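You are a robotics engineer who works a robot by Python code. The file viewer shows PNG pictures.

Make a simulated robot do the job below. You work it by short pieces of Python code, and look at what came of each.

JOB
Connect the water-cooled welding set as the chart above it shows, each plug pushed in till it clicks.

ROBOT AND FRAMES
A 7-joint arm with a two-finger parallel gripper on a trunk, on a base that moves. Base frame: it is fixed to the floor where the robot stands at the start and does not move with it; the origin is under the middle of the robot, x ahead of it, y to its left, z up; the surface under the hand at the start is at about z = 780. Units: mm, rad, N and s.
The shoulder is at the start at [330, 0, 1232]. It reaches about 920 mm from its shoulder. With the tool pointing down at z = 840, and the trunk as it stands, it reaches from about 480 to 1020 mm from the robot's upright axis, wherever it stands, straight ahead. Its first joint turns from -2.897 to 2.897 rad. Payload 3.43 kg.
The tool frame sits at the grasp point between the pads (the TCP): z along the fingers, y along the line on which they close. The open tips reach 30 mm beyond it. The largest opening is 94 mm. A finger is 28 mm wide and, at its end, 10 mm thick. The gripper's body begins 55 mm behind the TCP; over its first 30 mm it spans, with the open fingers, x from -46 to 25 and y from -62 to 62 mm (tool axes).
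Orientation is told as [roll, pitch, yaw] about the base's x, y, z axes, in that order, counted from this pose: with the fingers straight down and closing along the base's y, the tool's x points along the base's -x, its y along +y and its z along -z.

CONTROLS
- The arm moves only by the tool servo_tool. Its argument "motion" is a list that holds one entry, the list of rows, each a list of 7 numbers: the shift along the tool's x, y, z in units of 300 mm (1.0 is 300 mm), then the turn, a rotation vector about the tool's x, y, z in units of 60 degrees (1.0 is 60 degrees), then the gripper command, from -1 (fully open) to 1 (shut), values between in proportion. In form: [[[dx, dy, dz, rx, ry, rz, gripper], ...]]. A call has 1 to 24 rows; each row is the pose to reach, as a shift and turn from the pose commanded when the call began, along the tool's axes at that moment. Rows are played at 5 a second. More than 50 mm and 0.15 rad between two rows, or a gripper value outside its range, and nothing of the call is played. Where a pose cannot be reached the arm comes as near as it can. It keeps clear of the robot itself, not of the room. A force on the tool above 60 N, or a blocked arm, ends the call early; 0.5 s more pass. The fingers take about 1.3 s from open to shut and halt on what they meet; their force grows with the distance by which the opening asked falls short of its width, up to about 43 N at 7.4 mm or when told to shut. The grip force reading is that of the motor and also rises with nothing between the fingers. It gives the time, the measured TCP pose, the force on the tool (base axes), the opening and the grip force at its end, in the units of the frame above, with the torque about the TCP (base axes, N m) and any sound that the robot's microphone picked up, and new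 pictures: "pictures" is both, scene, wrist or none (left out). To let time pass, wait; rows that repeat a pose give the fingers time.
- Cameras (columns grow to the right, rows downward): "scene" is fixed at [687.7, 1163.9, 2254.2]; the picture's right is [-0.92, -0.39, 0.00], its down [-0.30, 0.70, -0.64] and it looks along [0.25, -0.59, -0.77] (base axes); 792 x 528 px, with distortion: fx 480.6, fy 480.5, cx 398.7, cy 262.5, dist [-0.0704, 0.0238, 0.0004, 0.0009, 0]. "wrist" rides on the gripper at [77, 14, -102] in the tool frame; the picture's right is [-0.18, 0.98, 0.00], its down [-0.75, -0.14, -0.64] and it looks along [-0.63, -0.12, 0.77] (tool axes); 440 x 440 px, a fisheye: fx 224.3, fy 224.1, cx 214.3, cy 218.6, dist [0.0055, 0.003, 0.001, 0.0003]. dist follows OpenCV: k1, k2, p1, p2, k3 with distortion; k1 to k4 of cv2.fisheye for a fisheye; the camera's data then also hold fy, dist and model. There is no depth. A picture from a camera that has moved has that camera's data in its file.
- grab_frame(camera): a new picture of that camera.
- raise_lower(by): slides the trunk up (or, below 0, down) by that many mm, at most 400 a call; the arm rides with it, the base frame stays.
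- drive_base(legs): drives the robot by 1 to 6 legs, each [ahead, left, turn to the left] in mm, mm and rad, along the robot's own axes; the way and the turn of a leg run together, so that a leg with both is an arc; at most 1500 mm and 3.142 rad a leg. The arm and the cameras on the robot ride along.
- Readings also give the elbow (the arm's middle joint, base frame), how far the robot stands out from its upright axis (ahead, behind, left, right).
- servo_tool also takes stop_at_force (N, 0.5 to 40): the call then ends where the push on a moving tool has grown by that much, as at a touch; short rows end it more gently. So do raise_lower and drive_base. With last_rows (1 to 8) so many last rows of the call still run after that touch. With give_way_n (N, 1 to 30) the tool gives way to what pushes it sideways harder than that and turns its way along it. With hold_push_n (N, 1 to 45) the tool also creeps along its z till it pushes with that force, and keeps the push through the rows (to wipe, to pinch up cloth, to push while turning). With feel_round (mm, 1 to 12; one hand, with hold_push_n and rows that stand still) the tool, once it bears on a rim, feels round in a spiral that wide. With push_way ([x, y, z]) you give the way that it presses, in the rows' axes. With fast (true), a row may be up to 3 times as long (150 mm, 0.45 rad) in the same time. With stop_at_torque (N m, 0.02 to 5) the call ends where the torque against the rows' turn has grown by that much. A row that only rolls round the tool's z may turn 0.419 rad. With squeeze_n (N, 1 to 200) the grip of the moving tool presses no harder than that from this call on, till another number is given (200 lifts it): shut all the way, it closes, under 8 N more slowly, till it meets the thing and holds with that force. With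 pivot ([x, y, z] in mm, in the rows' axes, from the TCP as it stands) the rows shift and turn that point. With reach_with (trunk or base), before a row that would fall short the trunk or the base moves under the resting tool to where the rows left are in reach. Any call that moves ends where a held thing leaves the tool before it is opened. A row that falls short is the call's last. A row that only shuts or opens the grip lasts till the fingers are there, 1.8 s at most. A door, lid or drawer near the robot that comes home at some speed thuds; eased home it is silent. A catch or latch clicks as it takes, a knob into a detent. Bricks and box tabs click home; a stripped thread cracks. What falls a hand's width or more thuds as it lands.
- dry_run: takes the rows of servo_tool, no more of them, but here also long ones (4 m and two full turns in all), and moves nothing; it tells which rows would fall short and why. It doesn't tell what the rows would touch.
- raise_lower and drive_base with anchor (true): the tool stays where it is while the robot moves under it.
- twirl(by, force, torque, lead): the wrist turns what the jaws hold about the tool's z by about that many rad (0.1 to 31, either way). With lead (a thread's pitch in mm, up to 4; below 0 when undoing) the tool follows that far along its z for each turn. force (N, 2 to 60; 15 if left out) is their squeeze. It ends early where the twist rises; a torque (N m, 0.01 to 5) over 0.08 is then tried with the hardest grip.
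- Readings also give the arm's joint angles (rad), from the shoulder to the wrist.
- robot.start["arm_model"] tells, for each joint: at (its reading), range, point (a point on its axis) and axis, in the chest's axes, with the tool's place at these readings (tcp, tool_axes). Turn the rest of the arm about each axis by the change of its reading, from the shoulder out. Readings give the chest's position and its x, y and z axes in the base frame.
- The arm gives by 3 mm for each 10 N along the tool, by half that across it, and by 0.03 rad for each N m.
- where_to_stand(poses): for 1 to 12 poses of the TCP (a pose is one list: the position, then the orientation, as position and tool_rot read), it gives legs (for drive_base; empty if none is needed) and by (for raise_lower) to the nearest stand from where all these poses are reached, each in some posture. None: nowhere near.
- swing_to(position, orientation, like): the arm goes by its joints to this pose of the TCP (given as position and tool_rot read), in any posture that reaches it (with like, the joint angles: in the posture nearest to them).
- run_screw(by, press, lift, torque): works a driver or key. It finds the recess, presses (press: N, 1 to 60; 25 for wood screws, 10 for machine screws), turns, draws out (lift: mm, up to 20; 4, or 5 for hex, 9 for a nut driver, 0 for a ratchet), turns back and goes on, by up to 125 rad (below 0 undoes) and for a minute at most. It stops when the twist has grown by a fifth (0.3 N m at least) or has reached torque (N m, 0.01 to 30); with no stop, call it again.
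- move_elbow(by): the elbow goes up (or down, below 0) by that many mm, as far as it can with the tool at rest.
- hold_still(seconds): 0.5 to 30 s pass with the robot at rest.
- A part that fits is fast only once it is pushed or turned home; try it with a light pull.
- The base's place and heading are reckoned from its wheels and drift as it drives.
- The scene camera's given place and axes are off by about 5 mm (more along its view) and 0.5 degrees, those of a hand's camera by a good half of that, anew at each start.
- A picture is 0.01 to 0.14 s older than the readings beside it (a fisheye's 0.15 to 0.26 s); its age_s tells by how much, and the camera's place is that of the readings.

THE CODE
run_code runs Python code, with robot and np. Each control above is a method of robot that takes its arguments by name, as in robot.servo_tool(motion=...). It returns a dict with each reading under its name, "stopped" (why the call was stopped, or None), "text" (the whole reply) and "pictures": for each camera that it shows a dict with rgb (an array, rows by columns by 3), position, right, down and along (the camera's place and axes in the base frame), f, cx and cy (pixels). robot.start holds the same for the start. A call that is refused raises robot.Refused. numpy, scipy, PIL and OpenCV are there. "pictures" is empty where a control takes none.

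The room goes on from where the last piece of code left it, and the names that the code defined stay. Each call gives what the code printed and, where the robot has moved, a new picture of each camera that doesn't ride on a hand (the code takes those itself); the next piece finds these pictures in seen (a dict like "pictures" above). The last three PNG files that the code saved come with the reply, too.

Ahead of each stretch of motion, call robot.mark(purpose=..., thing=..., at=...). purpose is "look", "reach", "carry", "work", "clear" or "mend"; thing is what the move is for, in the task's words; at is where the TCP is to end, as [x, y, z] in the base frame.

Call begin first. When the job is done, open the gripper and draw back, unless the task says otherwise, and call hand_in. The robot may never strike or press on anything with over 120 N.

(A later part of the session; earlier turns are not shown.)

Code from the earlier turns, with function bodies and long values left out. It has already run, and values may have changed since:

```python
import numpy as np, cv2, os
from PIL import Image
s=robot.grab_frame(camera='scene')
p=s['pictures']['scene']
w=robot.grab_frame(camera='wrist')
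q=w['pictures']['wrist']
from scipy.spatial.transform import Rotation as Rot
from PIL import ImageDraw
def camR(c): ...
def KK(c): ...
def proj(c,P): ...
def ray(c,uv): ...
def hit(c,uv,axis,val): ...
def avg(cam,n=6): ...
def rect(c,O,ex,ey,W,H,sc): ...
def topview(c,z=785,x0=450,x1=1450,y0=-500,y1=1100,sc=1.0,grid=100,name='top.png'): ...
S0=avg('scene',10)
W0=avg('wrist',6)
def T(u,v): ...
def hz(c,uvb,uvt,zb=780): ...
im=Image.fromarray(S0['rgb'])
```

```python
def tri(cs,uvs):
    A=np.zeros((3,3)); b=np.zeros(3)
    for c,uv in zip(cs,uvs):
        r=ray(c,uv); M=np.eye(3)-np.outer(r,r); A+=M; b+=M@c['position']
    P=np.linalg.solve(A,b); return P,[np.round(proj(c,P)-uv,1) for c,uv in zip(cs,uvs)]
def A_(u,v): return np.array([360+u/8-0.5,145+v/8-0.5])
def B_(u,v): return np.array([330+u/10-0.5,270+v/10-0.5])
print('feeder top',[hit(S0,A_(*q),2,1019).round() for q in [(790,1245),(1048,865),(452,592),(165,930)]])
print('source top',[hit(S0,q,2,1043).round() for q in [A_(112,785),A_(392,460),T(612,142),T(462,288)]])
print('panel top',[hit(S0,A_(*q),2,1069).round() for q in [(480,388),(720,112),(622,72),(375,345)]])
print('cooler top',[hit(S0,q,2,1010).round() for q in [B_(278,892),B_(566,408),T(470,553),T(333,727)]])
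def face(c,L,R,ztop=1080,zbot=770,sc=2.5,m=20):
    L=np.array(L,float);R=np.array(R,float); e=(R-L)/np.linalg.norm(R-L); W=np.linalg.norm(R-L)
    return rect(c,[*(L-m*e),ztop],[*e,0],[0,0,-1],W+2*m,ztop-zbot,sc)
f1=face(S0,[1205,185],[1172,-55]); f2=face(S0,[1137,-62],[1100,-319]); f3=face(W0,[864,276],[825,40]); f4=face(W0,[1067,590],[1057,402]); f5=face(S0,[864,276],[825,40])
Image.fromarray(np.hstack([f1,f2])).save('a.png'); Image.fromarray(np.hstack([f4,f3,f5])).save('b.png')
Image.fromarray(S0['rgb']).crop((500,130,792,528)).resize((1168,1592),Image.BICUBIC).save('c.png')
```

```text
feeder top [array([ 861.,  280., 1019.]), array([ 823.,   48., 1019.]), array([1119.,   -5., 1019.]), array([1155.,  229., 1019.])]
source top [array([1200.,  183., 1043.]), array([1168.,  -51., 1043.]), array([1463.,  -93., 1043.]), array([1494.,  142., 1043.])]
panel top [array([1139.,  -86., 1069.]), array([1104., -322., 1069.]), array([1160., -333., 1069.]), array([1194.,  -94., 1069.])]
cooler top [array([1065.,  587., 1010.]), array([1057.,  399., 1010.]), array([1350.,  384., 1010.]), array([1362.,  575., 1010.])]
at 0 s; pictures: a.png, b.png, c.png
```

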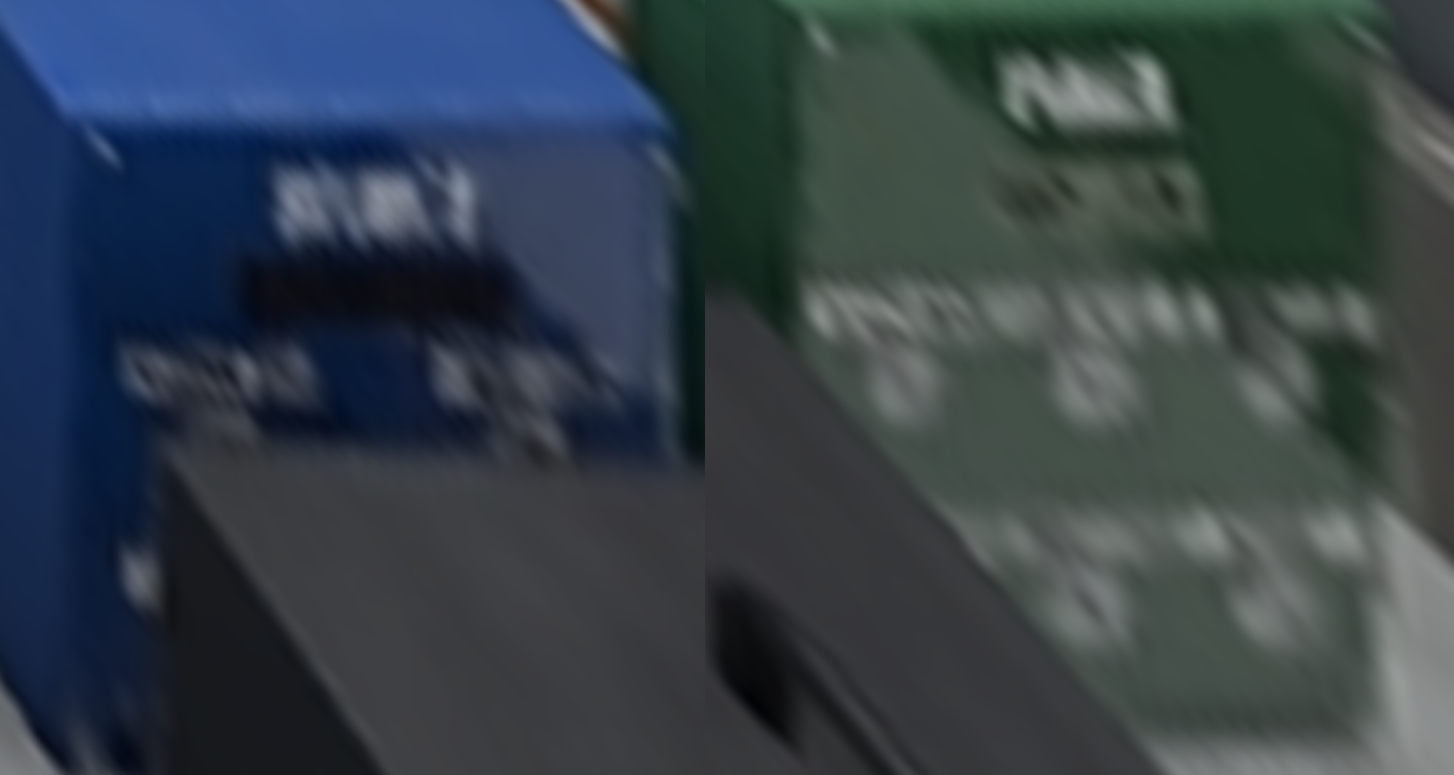

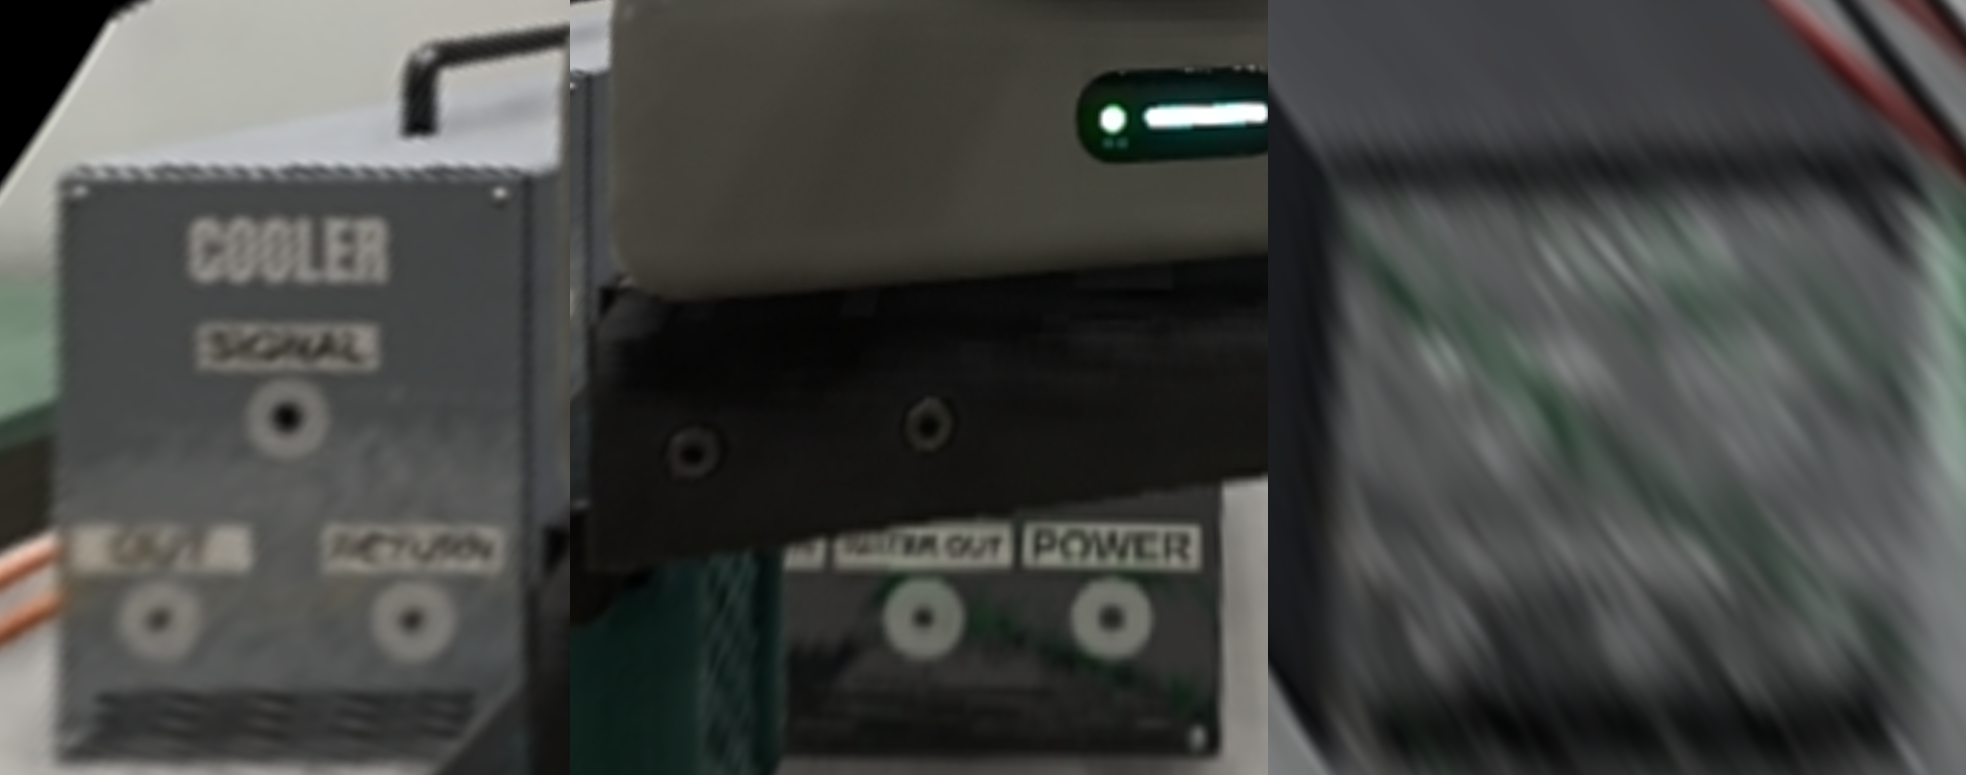

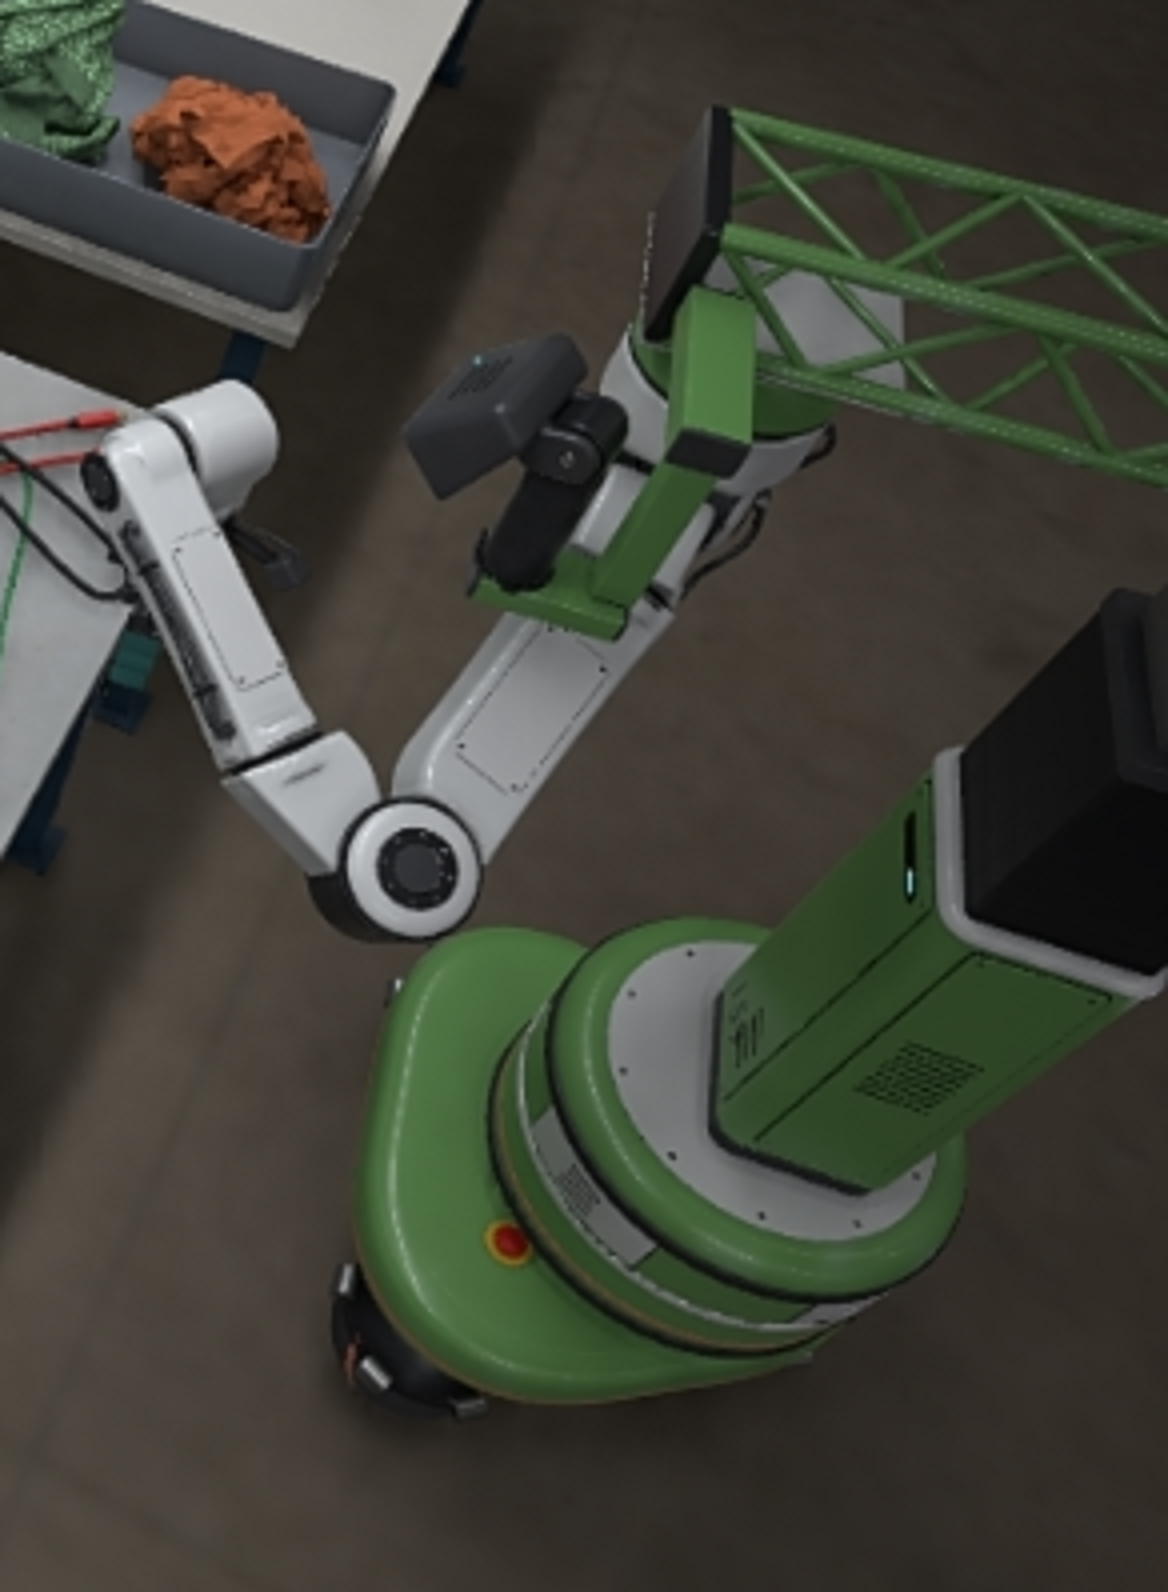

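```python
from scipy.optimize import least_squares
AM=robot.start['arm_model']; Q0=np.array(AM['at']); AX=np.array(AM['axis']); AX/=np.linalg.norm(AX,axis=1)[:,None]; PT=np.array(AM['point']); RNG=np.array(AM['range'])
TCP0=np.array(AM['tcp']); TR0=np.array(AM['tool_axes']).T
R0=np.diag([-1.,1,-1])
def rodr(a,t):
    K=np.array([[0,-a[2],a[1]],[a[2],0,-a[0]],[-a[1],a[0],0]]); return np.eye(3)+np.sin(t)*K+(1-np.cos(t))*K@K
def fk(q):
    R=np.eye(3); t=np.zeros(3); pts=[]; axs=[]
    for i in range(7):
        pts.append(R@PT[i]+t); axs.append(R@AX[i])
        Ri=rodr(AX[i],q[i]-Q0[i]); t=t+R@(PT[i]-Ri@PT[i]); R=R@Ri
    return R@TCP0+t, R@TR0, np.array(pts), np.array(axs)
def rpy2R(r): return Rot.from_euler('xyz',r).as_matrix()@R0
def R2rpy(R): return Rot.from_matrix(R@R0).as_euler('xyz')
def Rz(a): return rodr([0,0,1],a)
TH=np.arctan2(-0.143,0.990)
def W(u,v,z): return Rz(TH)@np.array([u,v,z],float)
def UV(P): return np.asarray(P,float)@Rz(TH)
D=np.radians
def ori(yaw,pitch=20,lean=0):
    "plug axis heading (deg, bench frame), fingers pitched forward, lean>0: hand leans to the right"
    return Rz(TH+D(yaw))@rodr([1,0,0],D(lean))@rodr([0,1,0],-D(pitch))@R0
print(np.round(fk(Q0)[2]), np.linalg.norm(PT[3]-PT[1]), np.linalg.norm(PT[5]-PT[3]))
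BOX={'feeder':[[861,280],[823,48],[1119,-5],[1155,229]],'source':[[1200,183],[1168,-51],[1463,-93],[1494,142]],'panel':[[1139,-86],[1104,-322],[1160,-333],[1194,-94]],'cooler':[[1065,587],[1057,399],[1350,384],[1362,575]]}
for k,b in BOX.items(): print(k,[UV([*p,0])[:2].round().tolist() for p in b])
def topuv(c,z=787,u0=600,u1=1500,v0=-300,v1=1000,sc=1.2,grid=100,name='top.png'):
    im=Image.fromarray(rect(c,W(u1,v1,z),W(0,-1,0),W(-1,0,0),v1-v0,u1-u0,sc)); d=ImageDraw.Draw(im,'RGBA')
    for x in range(int(np.ceil(u0/grid))*grid,int(u1)+1,grid):
        d.line([(0,(u1-x)*sc),(im.width,(u1-x)*sc)],fill=(255,255,0,70)); d.text((2,(u1-x)*sc),str(x),fill=(255,0,0,255))
    for y in range(int(np.ceil(v0/grid))*grid,int(v1)+1,grid):
        d.line([((v1-y)*sc,0),((v1-y)*sc,im.height)],fill=(255,255,0,70)); d.text(((v1-y)*sc+2,2),str(y),fill=(255,0,0,255))
    if name: im.save(name)
    return im
topuv(S0)
# legs and base outline
for n,uv in dict(legBL=T(310,1235),legFR=T(1278,812),leg2=T(1360,672)).items(): print(n,UV(hit(S0,uv,2,0)).round())
for n,uv in dict(a=(272/2,208/2),b=(695/2,207/2),c=(175/2,215/2)).items(): print(n,UV(hit(W0,np.array(uv)-.5,2,0)).round())
for uv in [(355,1230),(390,1010),(480,930),(560,1400),(810,1360)]: print(hit(S0,np.array([500+uv[0]/4,130+uv[1]/4]),2,200).round())
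# handle
for n,uv,z in [('f0',A_(448,815),1019),('f1',A_(780,972),1019)]: print(n,UV(hit(S0,uv,2,z)).round())
print(hz(S0,A_(780,972),A_(785,905),1019),hz(S0,A_(448,815),A_(450,762),1019))
Image.fromarray(W0['rgb']).crop((0,140,220,300)).resize((1540,1120),Image.BICUBIC).save('a.png')
```

```text
[[  -0.   -0.  100.]
 [  -0.   -0.    0.]
 [  22.   99.  -46.]
 [ 112.  325. -144.]
 [ 210.  286. -108.]
 [ 317.  101.  -15.]
 [ 317.  101.  -85.]] 372.88065114725384 330.26542356111094
feeder [[812.0, 400.0], [808.0, 165.0], [1108.0, 155.0], [1110.0, 392.0]]
source [[1162.0, 353.0], [1163.0, 117.0], [1461.0, 117.0], [1458.0, 354.0]]
panel [[1140.0, 78.0], [1139.0, -161.0], [1196.0, -164.0], [1195.0, 78.0]]
cooler [[970.0, 733.0], [989.0, 546.0], [1281.0, 573.0], [1266.0, 764.0]]
legBL [1434.  925.    0.]
legFR [ 697. -192.    0.]
leg2 [ 687. -465.    0.]
a [ 717. -201.    0.]
b [711. 894.   0.]
c [ 683. -481.    0.]
[219. 167. 200.]
[ 224. -112.  200.]
[ 138. -260.  200.]
[-10. 266. 200.]
[-254.  125.  200.]
f0 [1041.  274. 1019.]
f1 [ 879.  278. 1019.]
(array([ 910.,  149., 1019.]), np.float64(1062.0), np.float64(0.6)) (array([1070.,  122., 1019.]), np.float64(1053.0), np.float64(0.06))
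at 0 s; pictures: top.png, a.png
```

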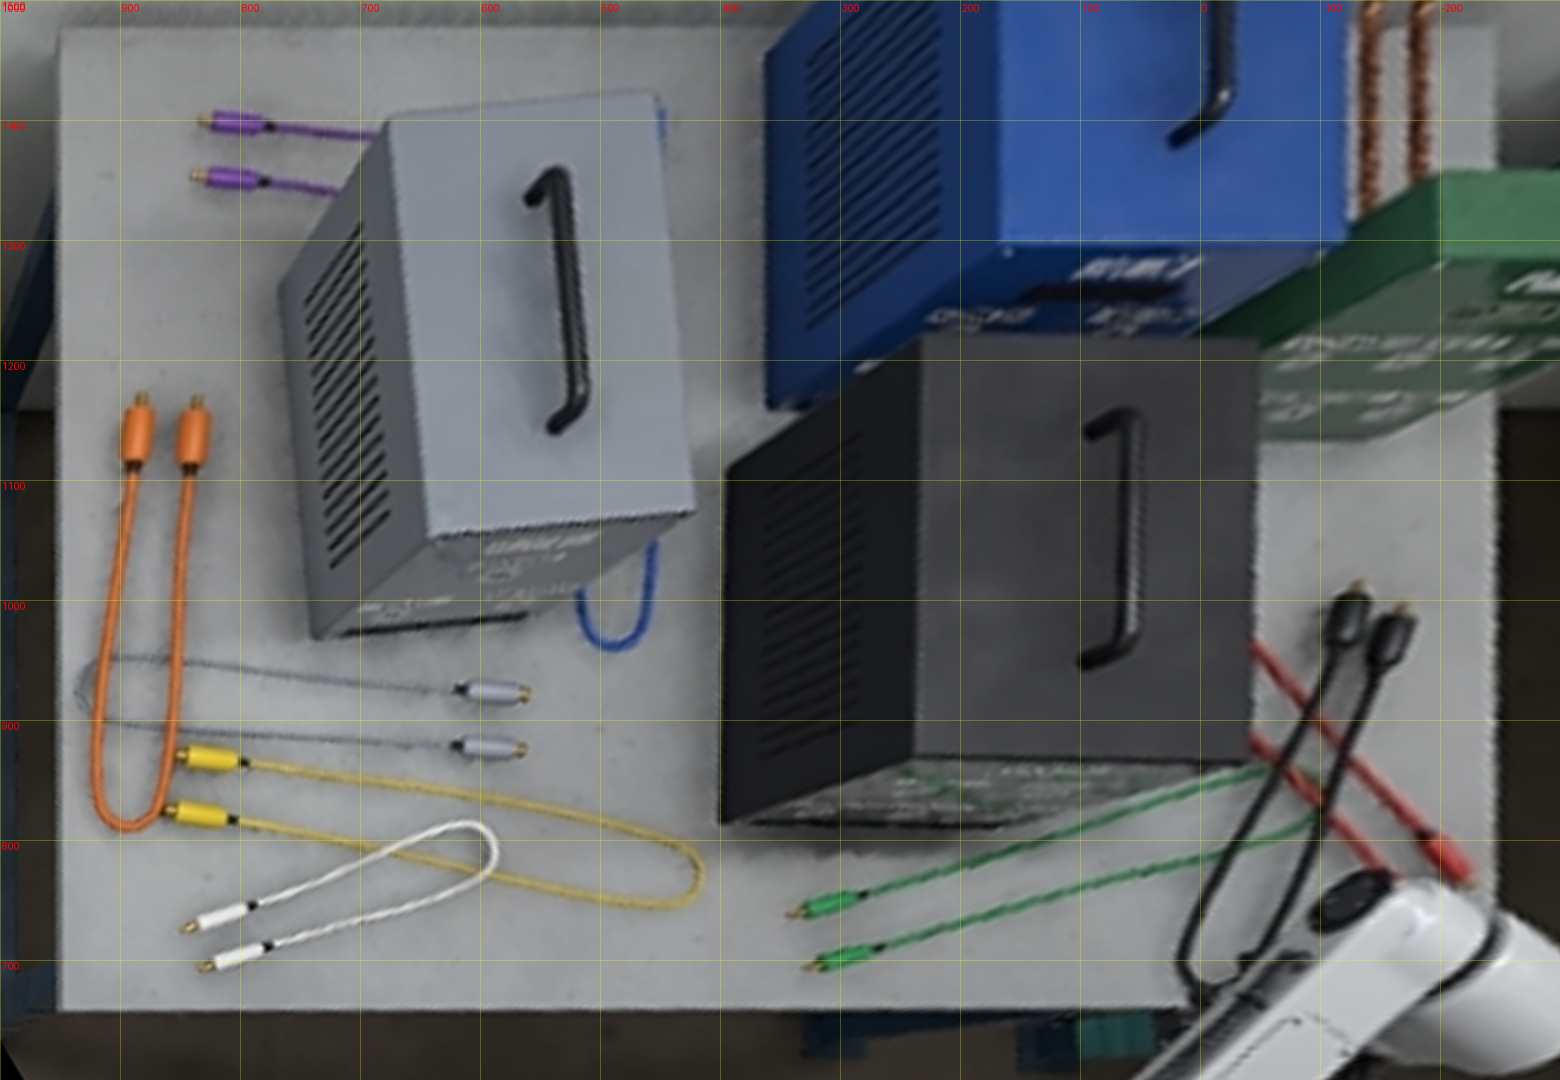

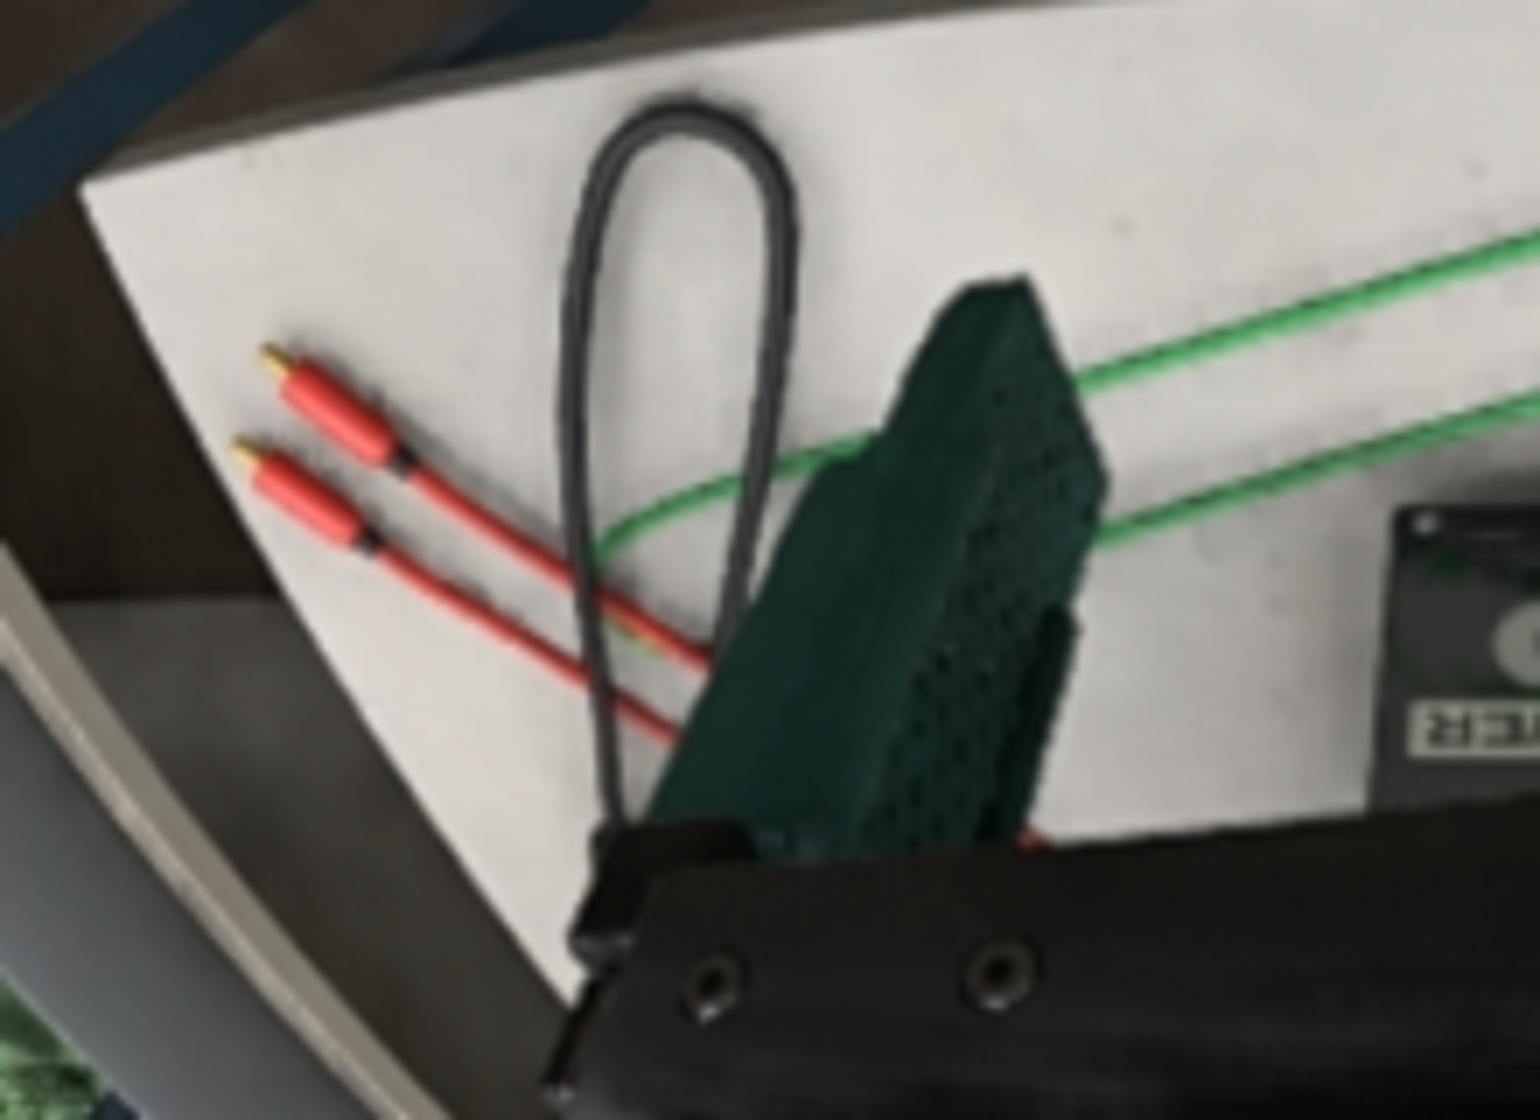

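```python
def toolcam(c,p,R):
    t=dict(c); t['position']=R.T@(c['position']-p)
    for k in ('right','down','along'): t[k]=R.T@c[k]
    return t
p0=np.array(robot.start['position']); 
TC=toolcam(W0,p0,rpy2R(robot.start['tool_rot'])); print({k:np.round(TC[k],4) for k in ('position','right','down','along')})
def padview(TC,y,sc=8):
    im=Image.fromarray(rect(TC,[-50,y,-60],[1,0,0],[0,0,1],100,105,sc)); d=ImageDraw.Draw(im,'RGBA')
    for x in range(-50,51,10): d.line([((x+50)*sc,0),((x+50)*sc,im.height)],fill=(255,255,0,60)); d.text(((x+50)*sc+2,2),str(x),fill=(255,0,0,255))
    for z in range(-60,46,10): d.line([(0,(z+60)*sc),(im.width,(z+60)*sc)],fill=(255,255,0,60)); d.text((2,(z+60)*sc),str(z),fill=(255,0,0,255))
    return np.array(im)
TCg=dict(TC); TCg['rgb']=(255*(TC['rgb']/255.)**0.6).astype(np.uint8)
Image.fromarray(np.hstack([padview(TCg,-47),padview(TCg,47)])).save('a.png')
Image.fromarray(TCg['rgb']).crop((70,140,380,290)).resize((1860,900),Image.BICUBIC).save('b.png')
```

```text
{'position': array([  77.8,   15. , -102.1]), 'right': array([-1.830e-01,  9.831e-01, -6.000e-04]), 'down': array([-0.7533, -0.1407, -0.6424]), 'along': array([-0.6317, -0.117 ,  0.7663])}
at 0 s; pictures: a.png, b.png
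```

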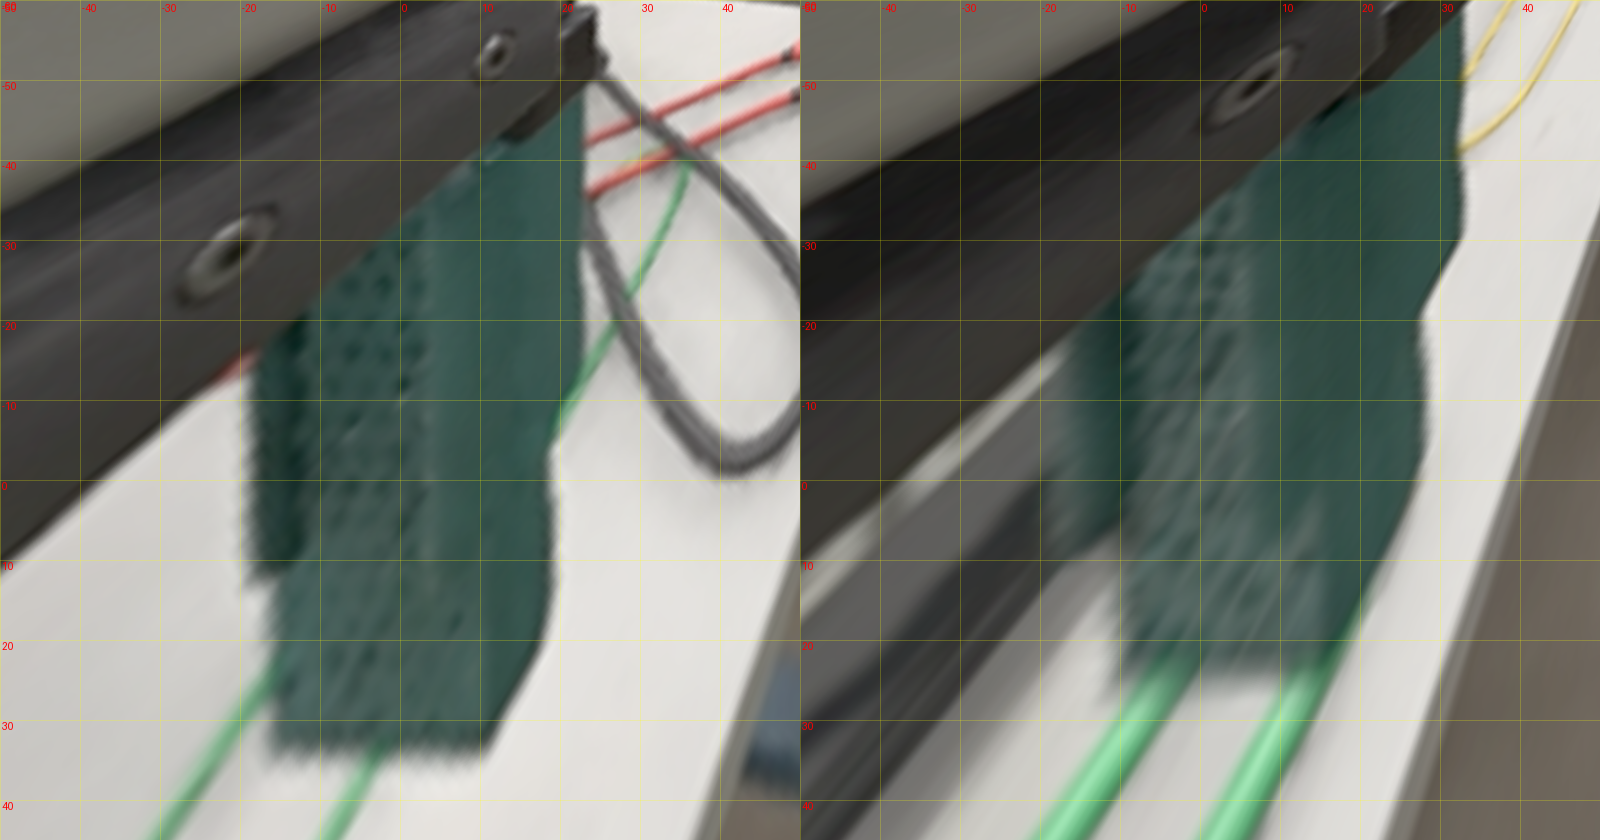

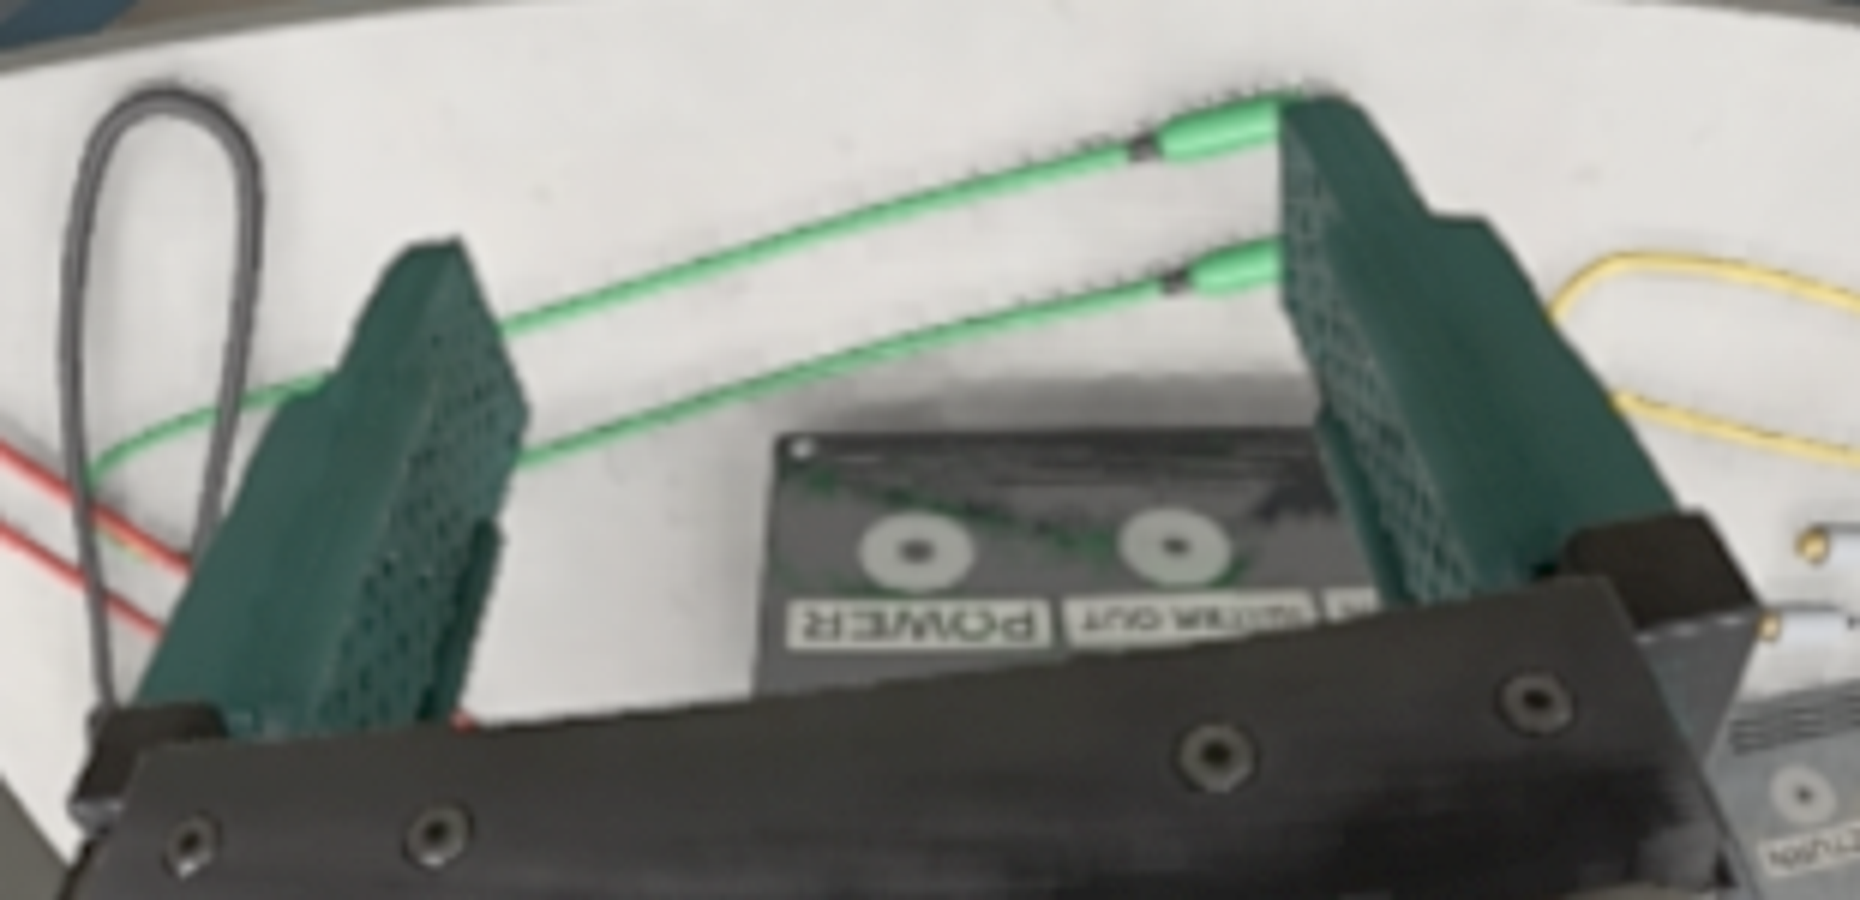

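```python
from scipy.spatial.transform import Slerp
def ik_step(q,p,R,iters=30,null=0.05):
    q=q.copy(); mid=RNG.mean(1); half=(RNG[:,1]-RNG[:,0])/2
    for it in range(iters):
        pc,Rc,pts,axs=fk(q)
        e=np.r_[(p-pc)/300,Rot.from_matrix(R@Rc.T).as_rotvec()]
        J=np.r_[(np.cross(axs,pc-pts)/300).T,axs.T]
        Ji=J.T@np.linalg.inv(J@J.T+1e-4*np.eye(6))
        x=(q-mid)/half; g=-np.sign(x)*np.maximum(abs(x)-0.75,0)*4
        dq=Ji@e+(np.eye(7)-Ji@J)@g*(null if it<iters-5 else 0)
        n=np.abs(dq).max(); 
        if n>0.2: dq*=0.2/n
        q=np.clip(q+dq,RNG[:,0],RNG[:,1])
    pc,Rc,pts,axs=fk(q)
    return q,np.linalg.norm(p-pc),np.linalg.norm(Rot.from_matrix(R@Rc.T).as_rotvec())
# boxes in bench frame: (u0,u1,v0,v1,ztop)
OBS={'feeder':[808,1110,158,400,1020],'fh':[870,1050,268,285,1068],'source':[1162,1462,115,355,1044],'sh':[1220,1400,227,244,1092],'panel':[1139,1198,-163,79,1070],'cooler':[975,1280,550,760,1011],'ch':[1035,1215,640,670,1058],'wall':[1480,1600,-900,1500,2500],'pipes':[1198,1480,-70,-10,1000]}
def boxd(Q,b):
    d=np.stack([np.maximum(np.maximum(b[0]-Q[:,0],Q[:,0]-b[1]),0),np.maximum(np.maximum(b[2]-Q[:,1],Q[:,1]-b[3]),0),np.maximum(Q[:,2]-b[4],0)],1); return np.linalg.norm(d,axis=1)
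def clear(q,chest,Rc=np.eye(3)):
    p,R,pts,axs=fk(q); t=np.linspace(0,1,12)[:,None]; out={}
    segs={'upper':(pts[1],pts[3],60),'fore':(pts[3],pts[5],55),'wristax':(pts[5]-30*axs[5],pts[5]+30*axs[5],52),'hand':(pts[5],p-110*R[:,2],45),'cam':(p+R@[77,14,-104],p+R@[82,14,-112],20)}
    for n,(a,b,r) in segs.items():
        Q=UV((a+(b-a)*t)@Rc.T+chest)
        out[n]=min((int(boxd(Q,bx).min()-r),k) for k,bx in OBS.items())
    g=np.array([[x,y,z] for x in(-46,25) for y in(-62,0,62) for z in(-55,-85,-105)])
    Q=UV((p+g@R.T)@Rc.T+chest); out['body']=min((int(boxd(Q,bx).min()),k) for k,bx in OBS.items())
    return out
def simpath(q,chest,poses,Rc=np.eye(3),verbose=True,sub=8):
    p,R,_,_=fk(q); p=Rc@p+chest; R=Rc@R
    for nm,(p1,R1) in poses:
        sl=Slerp([0,1],Rot.from_matrix([R,R1])); worst=(999,)
        for t in np.linspace(0,1,sub+1)[1:]:
            q,e,er=ik_step(q,Rc.T@(p+(p1-p)*t-chest),Rc.T@sl(t).as_matrix(),iters=12)
            c=clear(q,chest,Rc); k=min([k for k in c if k!='body'],key=lambda k:c[k]); worst=min(worst,c[k]+(k,))
        p,R=p1,R1
        if verbose: print(f'{nm:10s} err {e:.1f} {er:.2f} q',q.round(2),'elbow',UV(Rc@fk(q)[2][3]+chest).round(),'clear',worst)
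    return q
GZ=21.
def gp(u,v,z,yaw,pitch=20,lean=0):
    R=ori(yaw,pitch,lean); return W(u,v,z)-GZ*R[:,2],R
for sh in [(680,250,1400),(640,200,1400)]:
    print(sh); chest=W(*sh)
    simpath(Q0,chest,[('hi',gp(900,0,1130,0)),('black',gp(980,-123,792,-20)),('earthR',gp(1110,-117,833,0)),('earthL',gp(1110,33,833,0)),('up',gp(900,0,1000,0)),('up2',gp(700,100,1000,60)),('green',gp(703,296,787,100)),('up',gp(700,300,900,50)),('gas',gp(780,222,913,0)),('up',gp(750,280,1120,0,0)),('handle',gp(960,276,1050,0,0)),('pulled',gp(780,276,1050,0,0))])
```

```text
(680, 250, 1400)
hi         err 78.6 0.32 q [ 2.86 -1.15 -1.65  2.38 -1.02 -2.01 -2.09] elbow [1005.  355. 1252.] clear (136, 'fh', 'upper')
black      err 114.6 0.25 q [ 2.86 -0.36 -1.77  1.5  -0.09 -1.34 -0.87] elbow [ 819.  272. 1055.] clear (-42, 'fh', 'upper')
earthR     err 206.1 0.40 q [ 2.86 -0.68 -1.78  1.32 -0.34 -1.39 -1.26] elbow [ 914.  315. 1118.] clear (-50, 'fh', 'fore')
earthL     err 0.0 0.00 q [ 2.73 -0.56 -1.66  1.54 -0.27 -1.39 -0.95] elbow [ 869.  323. 1087.] clear (-43, 'fh', 'fore')
up         err 24.5 0.12 q [ 2.34 -0.18 -1.26  2.39  0.13 -2.01 -0.88] elbow [ 742.  275. 1033.] clear (-46, 'fh', 'fore')
up2        err 105.8 0.46 q [ 1.11 -0.32  0.42  2.57  0.64 -2.01 -1.9 ] elbow [ 619.  311. 1037.] clear (17, 'feeder', 'upper')
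green      err 0.0 0.00 q [ 0.38 -0.89 -0.13  2.21  0.24 -1.43 -1.94] elbow [ 423.  316. 1139.] clear (33, 'feeder', 'wristax')
up         err 16.8 0.03 q [ 0.9  -1.15 -0.14  2.57  0.22 -1.4  -1.62] elbow [ 448.  476. 1215.] clear (40, 'feeder', 'wristax')
gas        err 9.9 0.02 q [ 1.43 -1.03 -0.31  2.57  0.05 -1.43 -1.15] elbow [ 607.  541. 1179.] clear (27, 'feeder', 'hand')
up         err 102.1 0.39 q [ 1.38 -1.15 -1.27  2.57 -1.2  -1.92 -1.05] elbow [ 605.  578. 1239.] clear (20, 'feeder', 'hand')
handle     err 0.0 0.00 q [ 1.94 -1.04 -1.45  2.29 -1.09 -1.83 -0.91] elbow [ 788.  550. 1208.] clear (68, 'fh', 'hand')
pulled     err 63.9 0.21 q [ 1.51 -1.15 -1.01  2.57 -0.91 -1.77 -1.05] elbow [ 643.  580. 1231.] clear (48, 'fh', 'hand')
(640, 200, 1400)
hi         err 13.8 0.08 q [ 2.86 -1.15 -1.66  2.4  -1.   -2.01 -1.85] elbow [ 965.  305. 1252.] clear (125, 'fh', 'upper')
black      err 36.9 0.08 q [ 2.86 -0.43 -1.67  1.49 -0.18 -1.29 -0.8 ] elbow [ 800.  231. 1065.] clear (-24, 'feeder', 'fore')
earthR     err 159.8 0.30 q [ 2.86 -0.72 -1.78  1.26 -0.39 -1.32 -1.14] elbow [ 883.  269. 1127.] clear (-24, 'feeder', 'fore')
earthL     err 0.0 0.00 q [ 2.65 -0.63 -1.64  1.48 -0.37 -1.31 -0.86] elbow [ 840.  301. 1102.] clear (-26, 'fh', 'fore')
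up         err 10.4 0.05 q [ 2.41 -0.45 -1.39  2.37 -0.18 -2.01 -1.05] elbow [ 768.  296. 1064.] clear (-27, 'fh', 'fore')
up2        err 78.3 0.21 q [ 1.1  -0.51  0.1   2.57  0.48 -2.01 -1.77] elbow [ 552.  319. 1058.] clear (5, 'feeder', 'upper')
green      err 0.0 0.00 q [ 0.42 -0.82 -0.31  2.16  0.12 -1.45 -1.82] elbow [ 406.  278. 1121.] clear (36, 'feeder', 'fore')
up         err 9.9 0.02 q [ 0.67 -1.15 -0.4   2.53 -0.04 -1.27 -1.25] elbow [ 367.  377. 1218.] clear (44, 'feeder', 'wristax')
gas        err 0.0 0.00 q [ 0.95 -1.03 -0.49  2.51 -0.23 -1.24 -0.56] elbow [ 444.  429. 1181.] clear (29, 'feeder', 'hand')
up         err 52.9 0.21 q [ 1.31 -1.11 -1.44  2.57 -1.28 -1.95 -0.77] elbow [ 543.  519. 1233.] clear (36, 'feeder', 'hand')
handle     err 0.0 0.00 q [ 1.89 -1.03 -1.54  2.14 -1.09 -1.83 -0.69] elbow [ 732.  505. 1207.] clear (68, 'fh', 'hand')
pulled     err 18.4 0.06 q [ 1.34 -1.08 -1.19  2.57 -1.01 -1.82 -0.71] elbow [ 555.  512. 1214.] clear (68, 'fh', 'hand')
at 0 s; pictures: none, as the robot has not moved
```

```python
pz,RZ,ptz,axz=fk(np.zeros(7)); print(pz.round(1),RZ.round(2),ptz.round(1),axz.round(3))
q4s=np.linspace(0.0,2.7,271); wz=np.array([fk([0,0,0,a,0,0,0])[2][5] for a in q4s]); dz=np.linalg.norm(wz,axis=1); print(dz[::20].round(), q4s[dz.argmax()])
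```

```text
[ 1.000e-01 -6.480e+01 -9.046e+02] [[-1. -0.  0.]
 [-0.  1.  0.]
 [-0.  0. -1.]] [[-2.000e-01 -1.000e-01  1.003e+02]
 [-2.000e-01 -1.000e-01  3.000e-01]
 [-1.000e-01 -1.000e-01 -1.110e+02]
 [ 3.750e+01 -1.000e-01 -3.707e+02]
 [-0.000e+00 -1.000e-01 -4.759e+02]
 [ 1.000e-01 -6.480e+01 -6.996e+02]
 [ 1.000e-01 -6.480e+01 -7.696e+02]] [[ 0.  0. -1.]
 [ 0. -1. -0.]
 [ 0.  0. -1.]
 [ 0. -1. -0.]
 [ 0.  0. -1.]
 [ 0. -1. -0.]
 [ 0.  0. -1.]]
[703. 707. 704. 694. 677. 653. 624. 588. 546. 499. 447. 391. 332. 270.] 0.21
at 0 s; pictures: none, as the robot has not moved
```

```python
def fkb(Q):
    N=len(Q); R=np.tile(np.eye(3),(N,1,1)); t=np.zeros((N,3)); pts=np.zeros((N,7,3)); axs=np.zeros((N,7,3))
    for i in range(7):
        pts[:,i]=R@PT[i]+t; axs[:,i]=R@AX[i]
        a=AX[i]; K=np.array([[0,-a[2],a[1]],[a[2],0,-a[0]],[-a[1],a[0],0]]); th=(Q[:,i]-Q0[i])[:,None,None]
        Ri=np.eye(3)+np.sin(th)*K+(1-np.cos(th))*(K@K)
        t=t+np.einsum('nij,nj->ni',R,PT[i]-Ri@PT[i]); R=R@Ri
    return R@TCP0+t,R@TR0,pts,axs
def ikall(p,R,N=300,seed=0,Qi=None,it=40):
    rg=np.random.default_rng(seed); Q=rg.uniform(RNG[:,0],RNG[:,1],(N,7)) if Qi is None else Qi.copy()
    for k in range(it):
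        pc,Rc,pts,axs=fkb(Q)
        e=np.c_[(p-pc)/300,Rot.from_matrix(R@Rc.transpose(0,2,1)).as_rotvec()]
        J=np.concatenate([np.cross(axs,pc[:,None]-pts)/300,axs],2).transpose(0,2,1)
        dq=np.einsum('nji,nj->ni',J,np.linalg.solve(J@J.transpose(0,2,1)+1e-3*np.eye(6),e[...,None])[...,0])
        dq*=np.minimum(1,0.5/np.maximum(np.abs(dq).max(1),1e-9))[:,None]
        Q=Q+dq; Q=(Q+np.pi)%(2*np.pi)-np.pi
    ok=(np.linalg.norm(e,axis=1)<2e-3)&(Q>=RNG[:,0]).all(1)&(Q<=RNG[:,1]).all(1)
    return Q[ok]
def clear(q,chest,Rc=np.eye(3)):
    p,R,pts,axs=fk(q); t=np.linspace(0,1,12)[:,None]; out={}
    fe=pts[4]+axs[4]*223.7
    segs={'upper':(pts[1],pts[3],60),'elb':(pts[3],pts[4],58),'fore':(pts[4],fe,45),'wristax':(fe,pts[5],45),'hand':(pts[5],p-110*R[:,2],42),'cam':(p+R@[77,14,-104],p+R@[82,14,-112],20)}
    for n,(a,b,r) in segs.items():
        Q=UV((a+(b-a)*t)@Rc.T+chest)
        out[n]=min((int(boxd(Q,bx).min()-r),k) for k,bx in OBS.items())
    g=np.array([[x,y,z] for x in(-46,25) for y in(-62,0,62) for z in(-55,-85,-105)])
    Q=UV((p+g@R.T)@Rc.T+chest); out['body']=min((int(boxd(Q,bx).min()),k) for k,bx in OBS.items())
    return out
def marg(Q): return np.minimum(Q-RNG[:,0],RNG[:,1]-Q).min(-1)
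def armclear(q,chest,Rc=np.eye(3)):
    c=clear(q,chest,Rc); return min(c[k][0] for k in ('upper','elb','fore','wristax'))
def survey(sh,poses,N=400):
    chest=W(*sh); print('== shoulder',sh)
    for nm,(p,R) in poses:
        Q=ikall(p-chest,R,N); s=f'{nm:8s}'
        if len(Q)==0: print(s,'none'); continue
        cl=np.array([armclear(q,chest) for q in Q]); m=marg(Q); sc=np.minimum(cl/60,m/0.3)+0.001*cl/60+0.01*m
        for fam,sel in dict(L1=(Q[:,1]<0)&(Q[:,0]>0),R1=(Q[:,1]<0)&(Q[:,0]<0),L2=(Q[:,1]>0)&(Q[:,2]>0),R2=(Q[:,1]>0)&(Q[:,2]<0)).items():
            sel=sel&(Q[:,5]<0) if True else sel
            if sel.any():
                i=np.where(sel)[0][sc[sel].argmax()]; s+=f'\n    {fam} {Q[i].round(1)} cl{cl[i]} m{m[i]:.2f} e{UV(fk(Q[i])[2][3]+chest).round()}'
        print(s)
P1=[('black',gp(980,-123,792,-20)),('earthR',gp(1110,-117,833,0)),('earthL',gp(1110,33,833,0)),('green',gp(703,296,787,100)),('gas',gp(780,222,913,0)),('handle',gp(960,276,1050,0,0)),('pulled',gp(780,276,1050,0,0))]
survey((640,100,1400),P1); survey((560,100,1350),P1)
```

```text
== shoulder (640, 100, 1400)
black   
    L1 [ 0.1 -0.1  0.4  1.7  0.1 -1.3 -0. ] cl84 m0.74 e[ 623.   85. 1028.]
    R1 [-0.7 -0.4  0.9  1.8  0.2 -1.2  0.3] cl141 m0.77 e[ 583.   -8. 1048.]
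    L2 [-0.2  1.1  2.2  1.6 -0.6 -1.  -1.5] cl77 m0.39 e[ 949.  168. 1203.]
    R2 [ 2.4  0.4 -2.2  1.8  0.2 -1.2  0.4] cl145 m0.34 e[ 581.  -21. 1052.]
earthR  
    L1 [ 2.8 -0.6 -1.8  1.4 -0.3 -1.3 -0.9] cl13 m0.02 e[ 854.  161. 1101.]
    R1 [-1.6 -0.4  1.7  1.6  0.4 -1.3  0. ] cl61 m0.73 e[ 700.  -48. 1063.]
    L2 [ 0.4  0.2  0.1  1.5  0.1 -1.4 -0.4] cl38 m0.62 e[ 747.   64. 1045.]
    R2 [ 1.6  0.6 -1.8  1.6  0.5 -1.1  0.3] cl61 m0.81 e[ 696. -114. 1100.]
earthL  
    L1 [ 2.5 -1.  -1.3  1.5 -0.6 -1.1 -1. ] cl8 m0.20 e[ 869.  291. 1177.]
    R1 [-1.8 -1.   1.   1.8  0.5 -1.   1.1] cl49 m0.19 e[ 779. -157. 1169.]
    L2 [-0.6  1.   2.   1.5 -0.7 -1.  -1.1] cl6 m0.61 e[ 889.  291. 1199.]
    R2 [ 1.3  1.  -2.2  1.8  0.5 -1.   1.2] cl54 m0.32 e[ 796. -165. 1190.]
green   
    L1 [ 0.  -0.7 -0.5  2.1  0.  -1.3 -1.2] cl46 m0.44 e[ 421.   90. 1098.]
    R1 [-0.2 -0.7 -0.4  2.1  0.  -1.3 -1.1] cl46 m0.48 e[ 441.   46. 1089.]
    L2 [-2.3  1.   2.5  2.  -0.2 -1.3 -2. ] cl28 m0.02 e[ 439.  310. 1167.]
gas     
    L1 [ 0.2 -0.9 -0.7  2.4 -0.6 -1.3  0.4] cl103 m0.21 e[ 381.  137. 1135.]
    R1 [-0.  -0.8 -0.6  2.4 -0.6 -1.4  0.6] cl103 m0.20 e[ 404.   75. 1113.]
    L2 [-2.5  1.1  2.4  2.4 -0.6 -1.1 -0. ] cl102 m0.14 e[ 382.  276. 1197.]
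handle  
    L1 [ 1.7 -1.  -1.6  2.  -1.1 -1.8 -0.3] cl140 m0.14 e[ 669.  416. 1205.]
    R1 [-2.4 -1.1  1.4  2.4  1.1 -1.8  1.8] cl159 m0.06 e[ 925.  -62. 1223.]
    L2 [-1.4  1.5  1.8  2.  -1.4 -1.4 -0.5] cl162 m0.56 e[ 699.  465. 1350.]
    R2 [ 0.8  1.1 -1.8  2.4  1.1 -1.8  1.7] cl157 m0.18 e[ 920.  -59. 1213.]
pulled  
    L1 [ 1.  -1.1 -1.3  2.5 -1.1 -1.8 -0.2] cl180 m0.09 e[ 470.  373. 1211.]
    L2 [-1.6  1.9  2.3  2.4 -1.2 -0.9 -0.7] cl171 m0.13 e[ 619.  459. 1499.]
== shoulder (560, 100, 1350)
black   
    L1 [ 2.7 -0.2 -2.   1.7 -0.1 -1.4 -0.2] cl47 m0.17 e[651. 121. 989.]
    R1 [-1.3 -0.5  1.3  1.7  0.3 -1.3  0.5] cl146 m0.69 e[ 570.  -61. 1014.]
    L2 [ 0.5  0.1  0.   1.7  0.  -1.4 -0. ] cl87 m0.61 e[620.  78. 983.]
    R2 [ 1.9  0.4 -1.8  1.7  0.3 -1.3  0.5] cl146 m0.70 e[ 571.  -56. 1012.]
earthR  
    R1 [-2.  -0.5  2.   1.4  0.5 -1.3  0.1] cl61 m0.53 e[ 697.  -59. 1042.]
    L2 [ 0.4  0.4  0.   1.3  0.1 -1.4 -0.3] cl42 m0.58 e[ 737.   45. 1027.]
    R2 [ 1.3  0.8 -1.6  1.5  0.7 -1.1  0.4] cl61 m0.86 e[ 695. -135. 1094.]
earthL  
    L1 [ 2.6 -1.  -1.5  1.4 -0.7 -1.1 -0.8] cl-4 m0.18 e[ 817.  268. 1139.]
    R1 [-2.  -0.9  1.3  1.6  0.6 -1.1  0.9] cl39 m0.22 e[ 742. -130. 1120.]
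    L2 [-0.5  1.1  1.8  1.3 -0.9 -1.  -0.9] cl12 m0.74 e[ 847.  270. 1184.]
    R2 [ 1.   1.3 -2.2  1.7  0.7 -0.9  1.2] cl57 m0.37 e[ 798. -152. 1213.]
green   
    L1 [ 0.3 -0.6 -0.6  2.2  0.  -1.6 -1.4] cl46 m0.40 e[ 387.  154. 1025.]
    R1 [-0.1 -0.5 -0.5  2.2  0.1 -1.6 -1.2] cl46 m0.38 e[ 406.   86. 1011.]
    L2 [-2.3  0.8  2.3  2.1 -0.2 -1.6 -1.8] cl41 m0.22 e[ 394.  281. 1070.]
gas     
    L1 [ 0.9 -0.9 -1.   2.4 -0.7 -1.4 -0.2] cl100 m0.17 e[ 383.  311. 1099.]
    R1 [-0.  -0.5 -0.6  2.4 -0.5 -1.7  0.5] cl103 m0.13 e[ 418.   95. 1005.]
    L2 [-2.   1.1  2.2  2.4 -0.7 -1.2 -0.4] cl94 m0.17 e[ 417.  388. 1162.]
handle  
    L1 [ 2.  -1.1 -1.8  1.8 -1.1 -1.9 -0.3] cl120 m0.07 e[ 674.  408. 1175.]
    R1 [-2.5 -1.   1.7  2.2  1.2 -2.   1.6] cl134 m0.05 e[ 855.  -32. 1165.]
    L2 [-1.2  1.6  1.8  1.8 -1.5 -1.4 -0.5] cl162 m0.61 e[ 686.  450. 1336.]
    R2 [ 0.7  1.3 -1.7  2.2  1.3 -1.6  1.7] cl162 m0.36 e[ 886.  -60. 1266.]
pulled  
    L1 [ 1.4 -1.1 -1.6  2.3 -1.2 -1.9 -0.4] cl177 m0.07 e[ 502.  425. 1177.]
    L2 [-1.5  1.9  2.   2.3 -1.5 -1.  -0.6] cl173 m0.25 e[ 569.  458. 1453.]
at 0 s; pictures: none, as the robot has not moved
```

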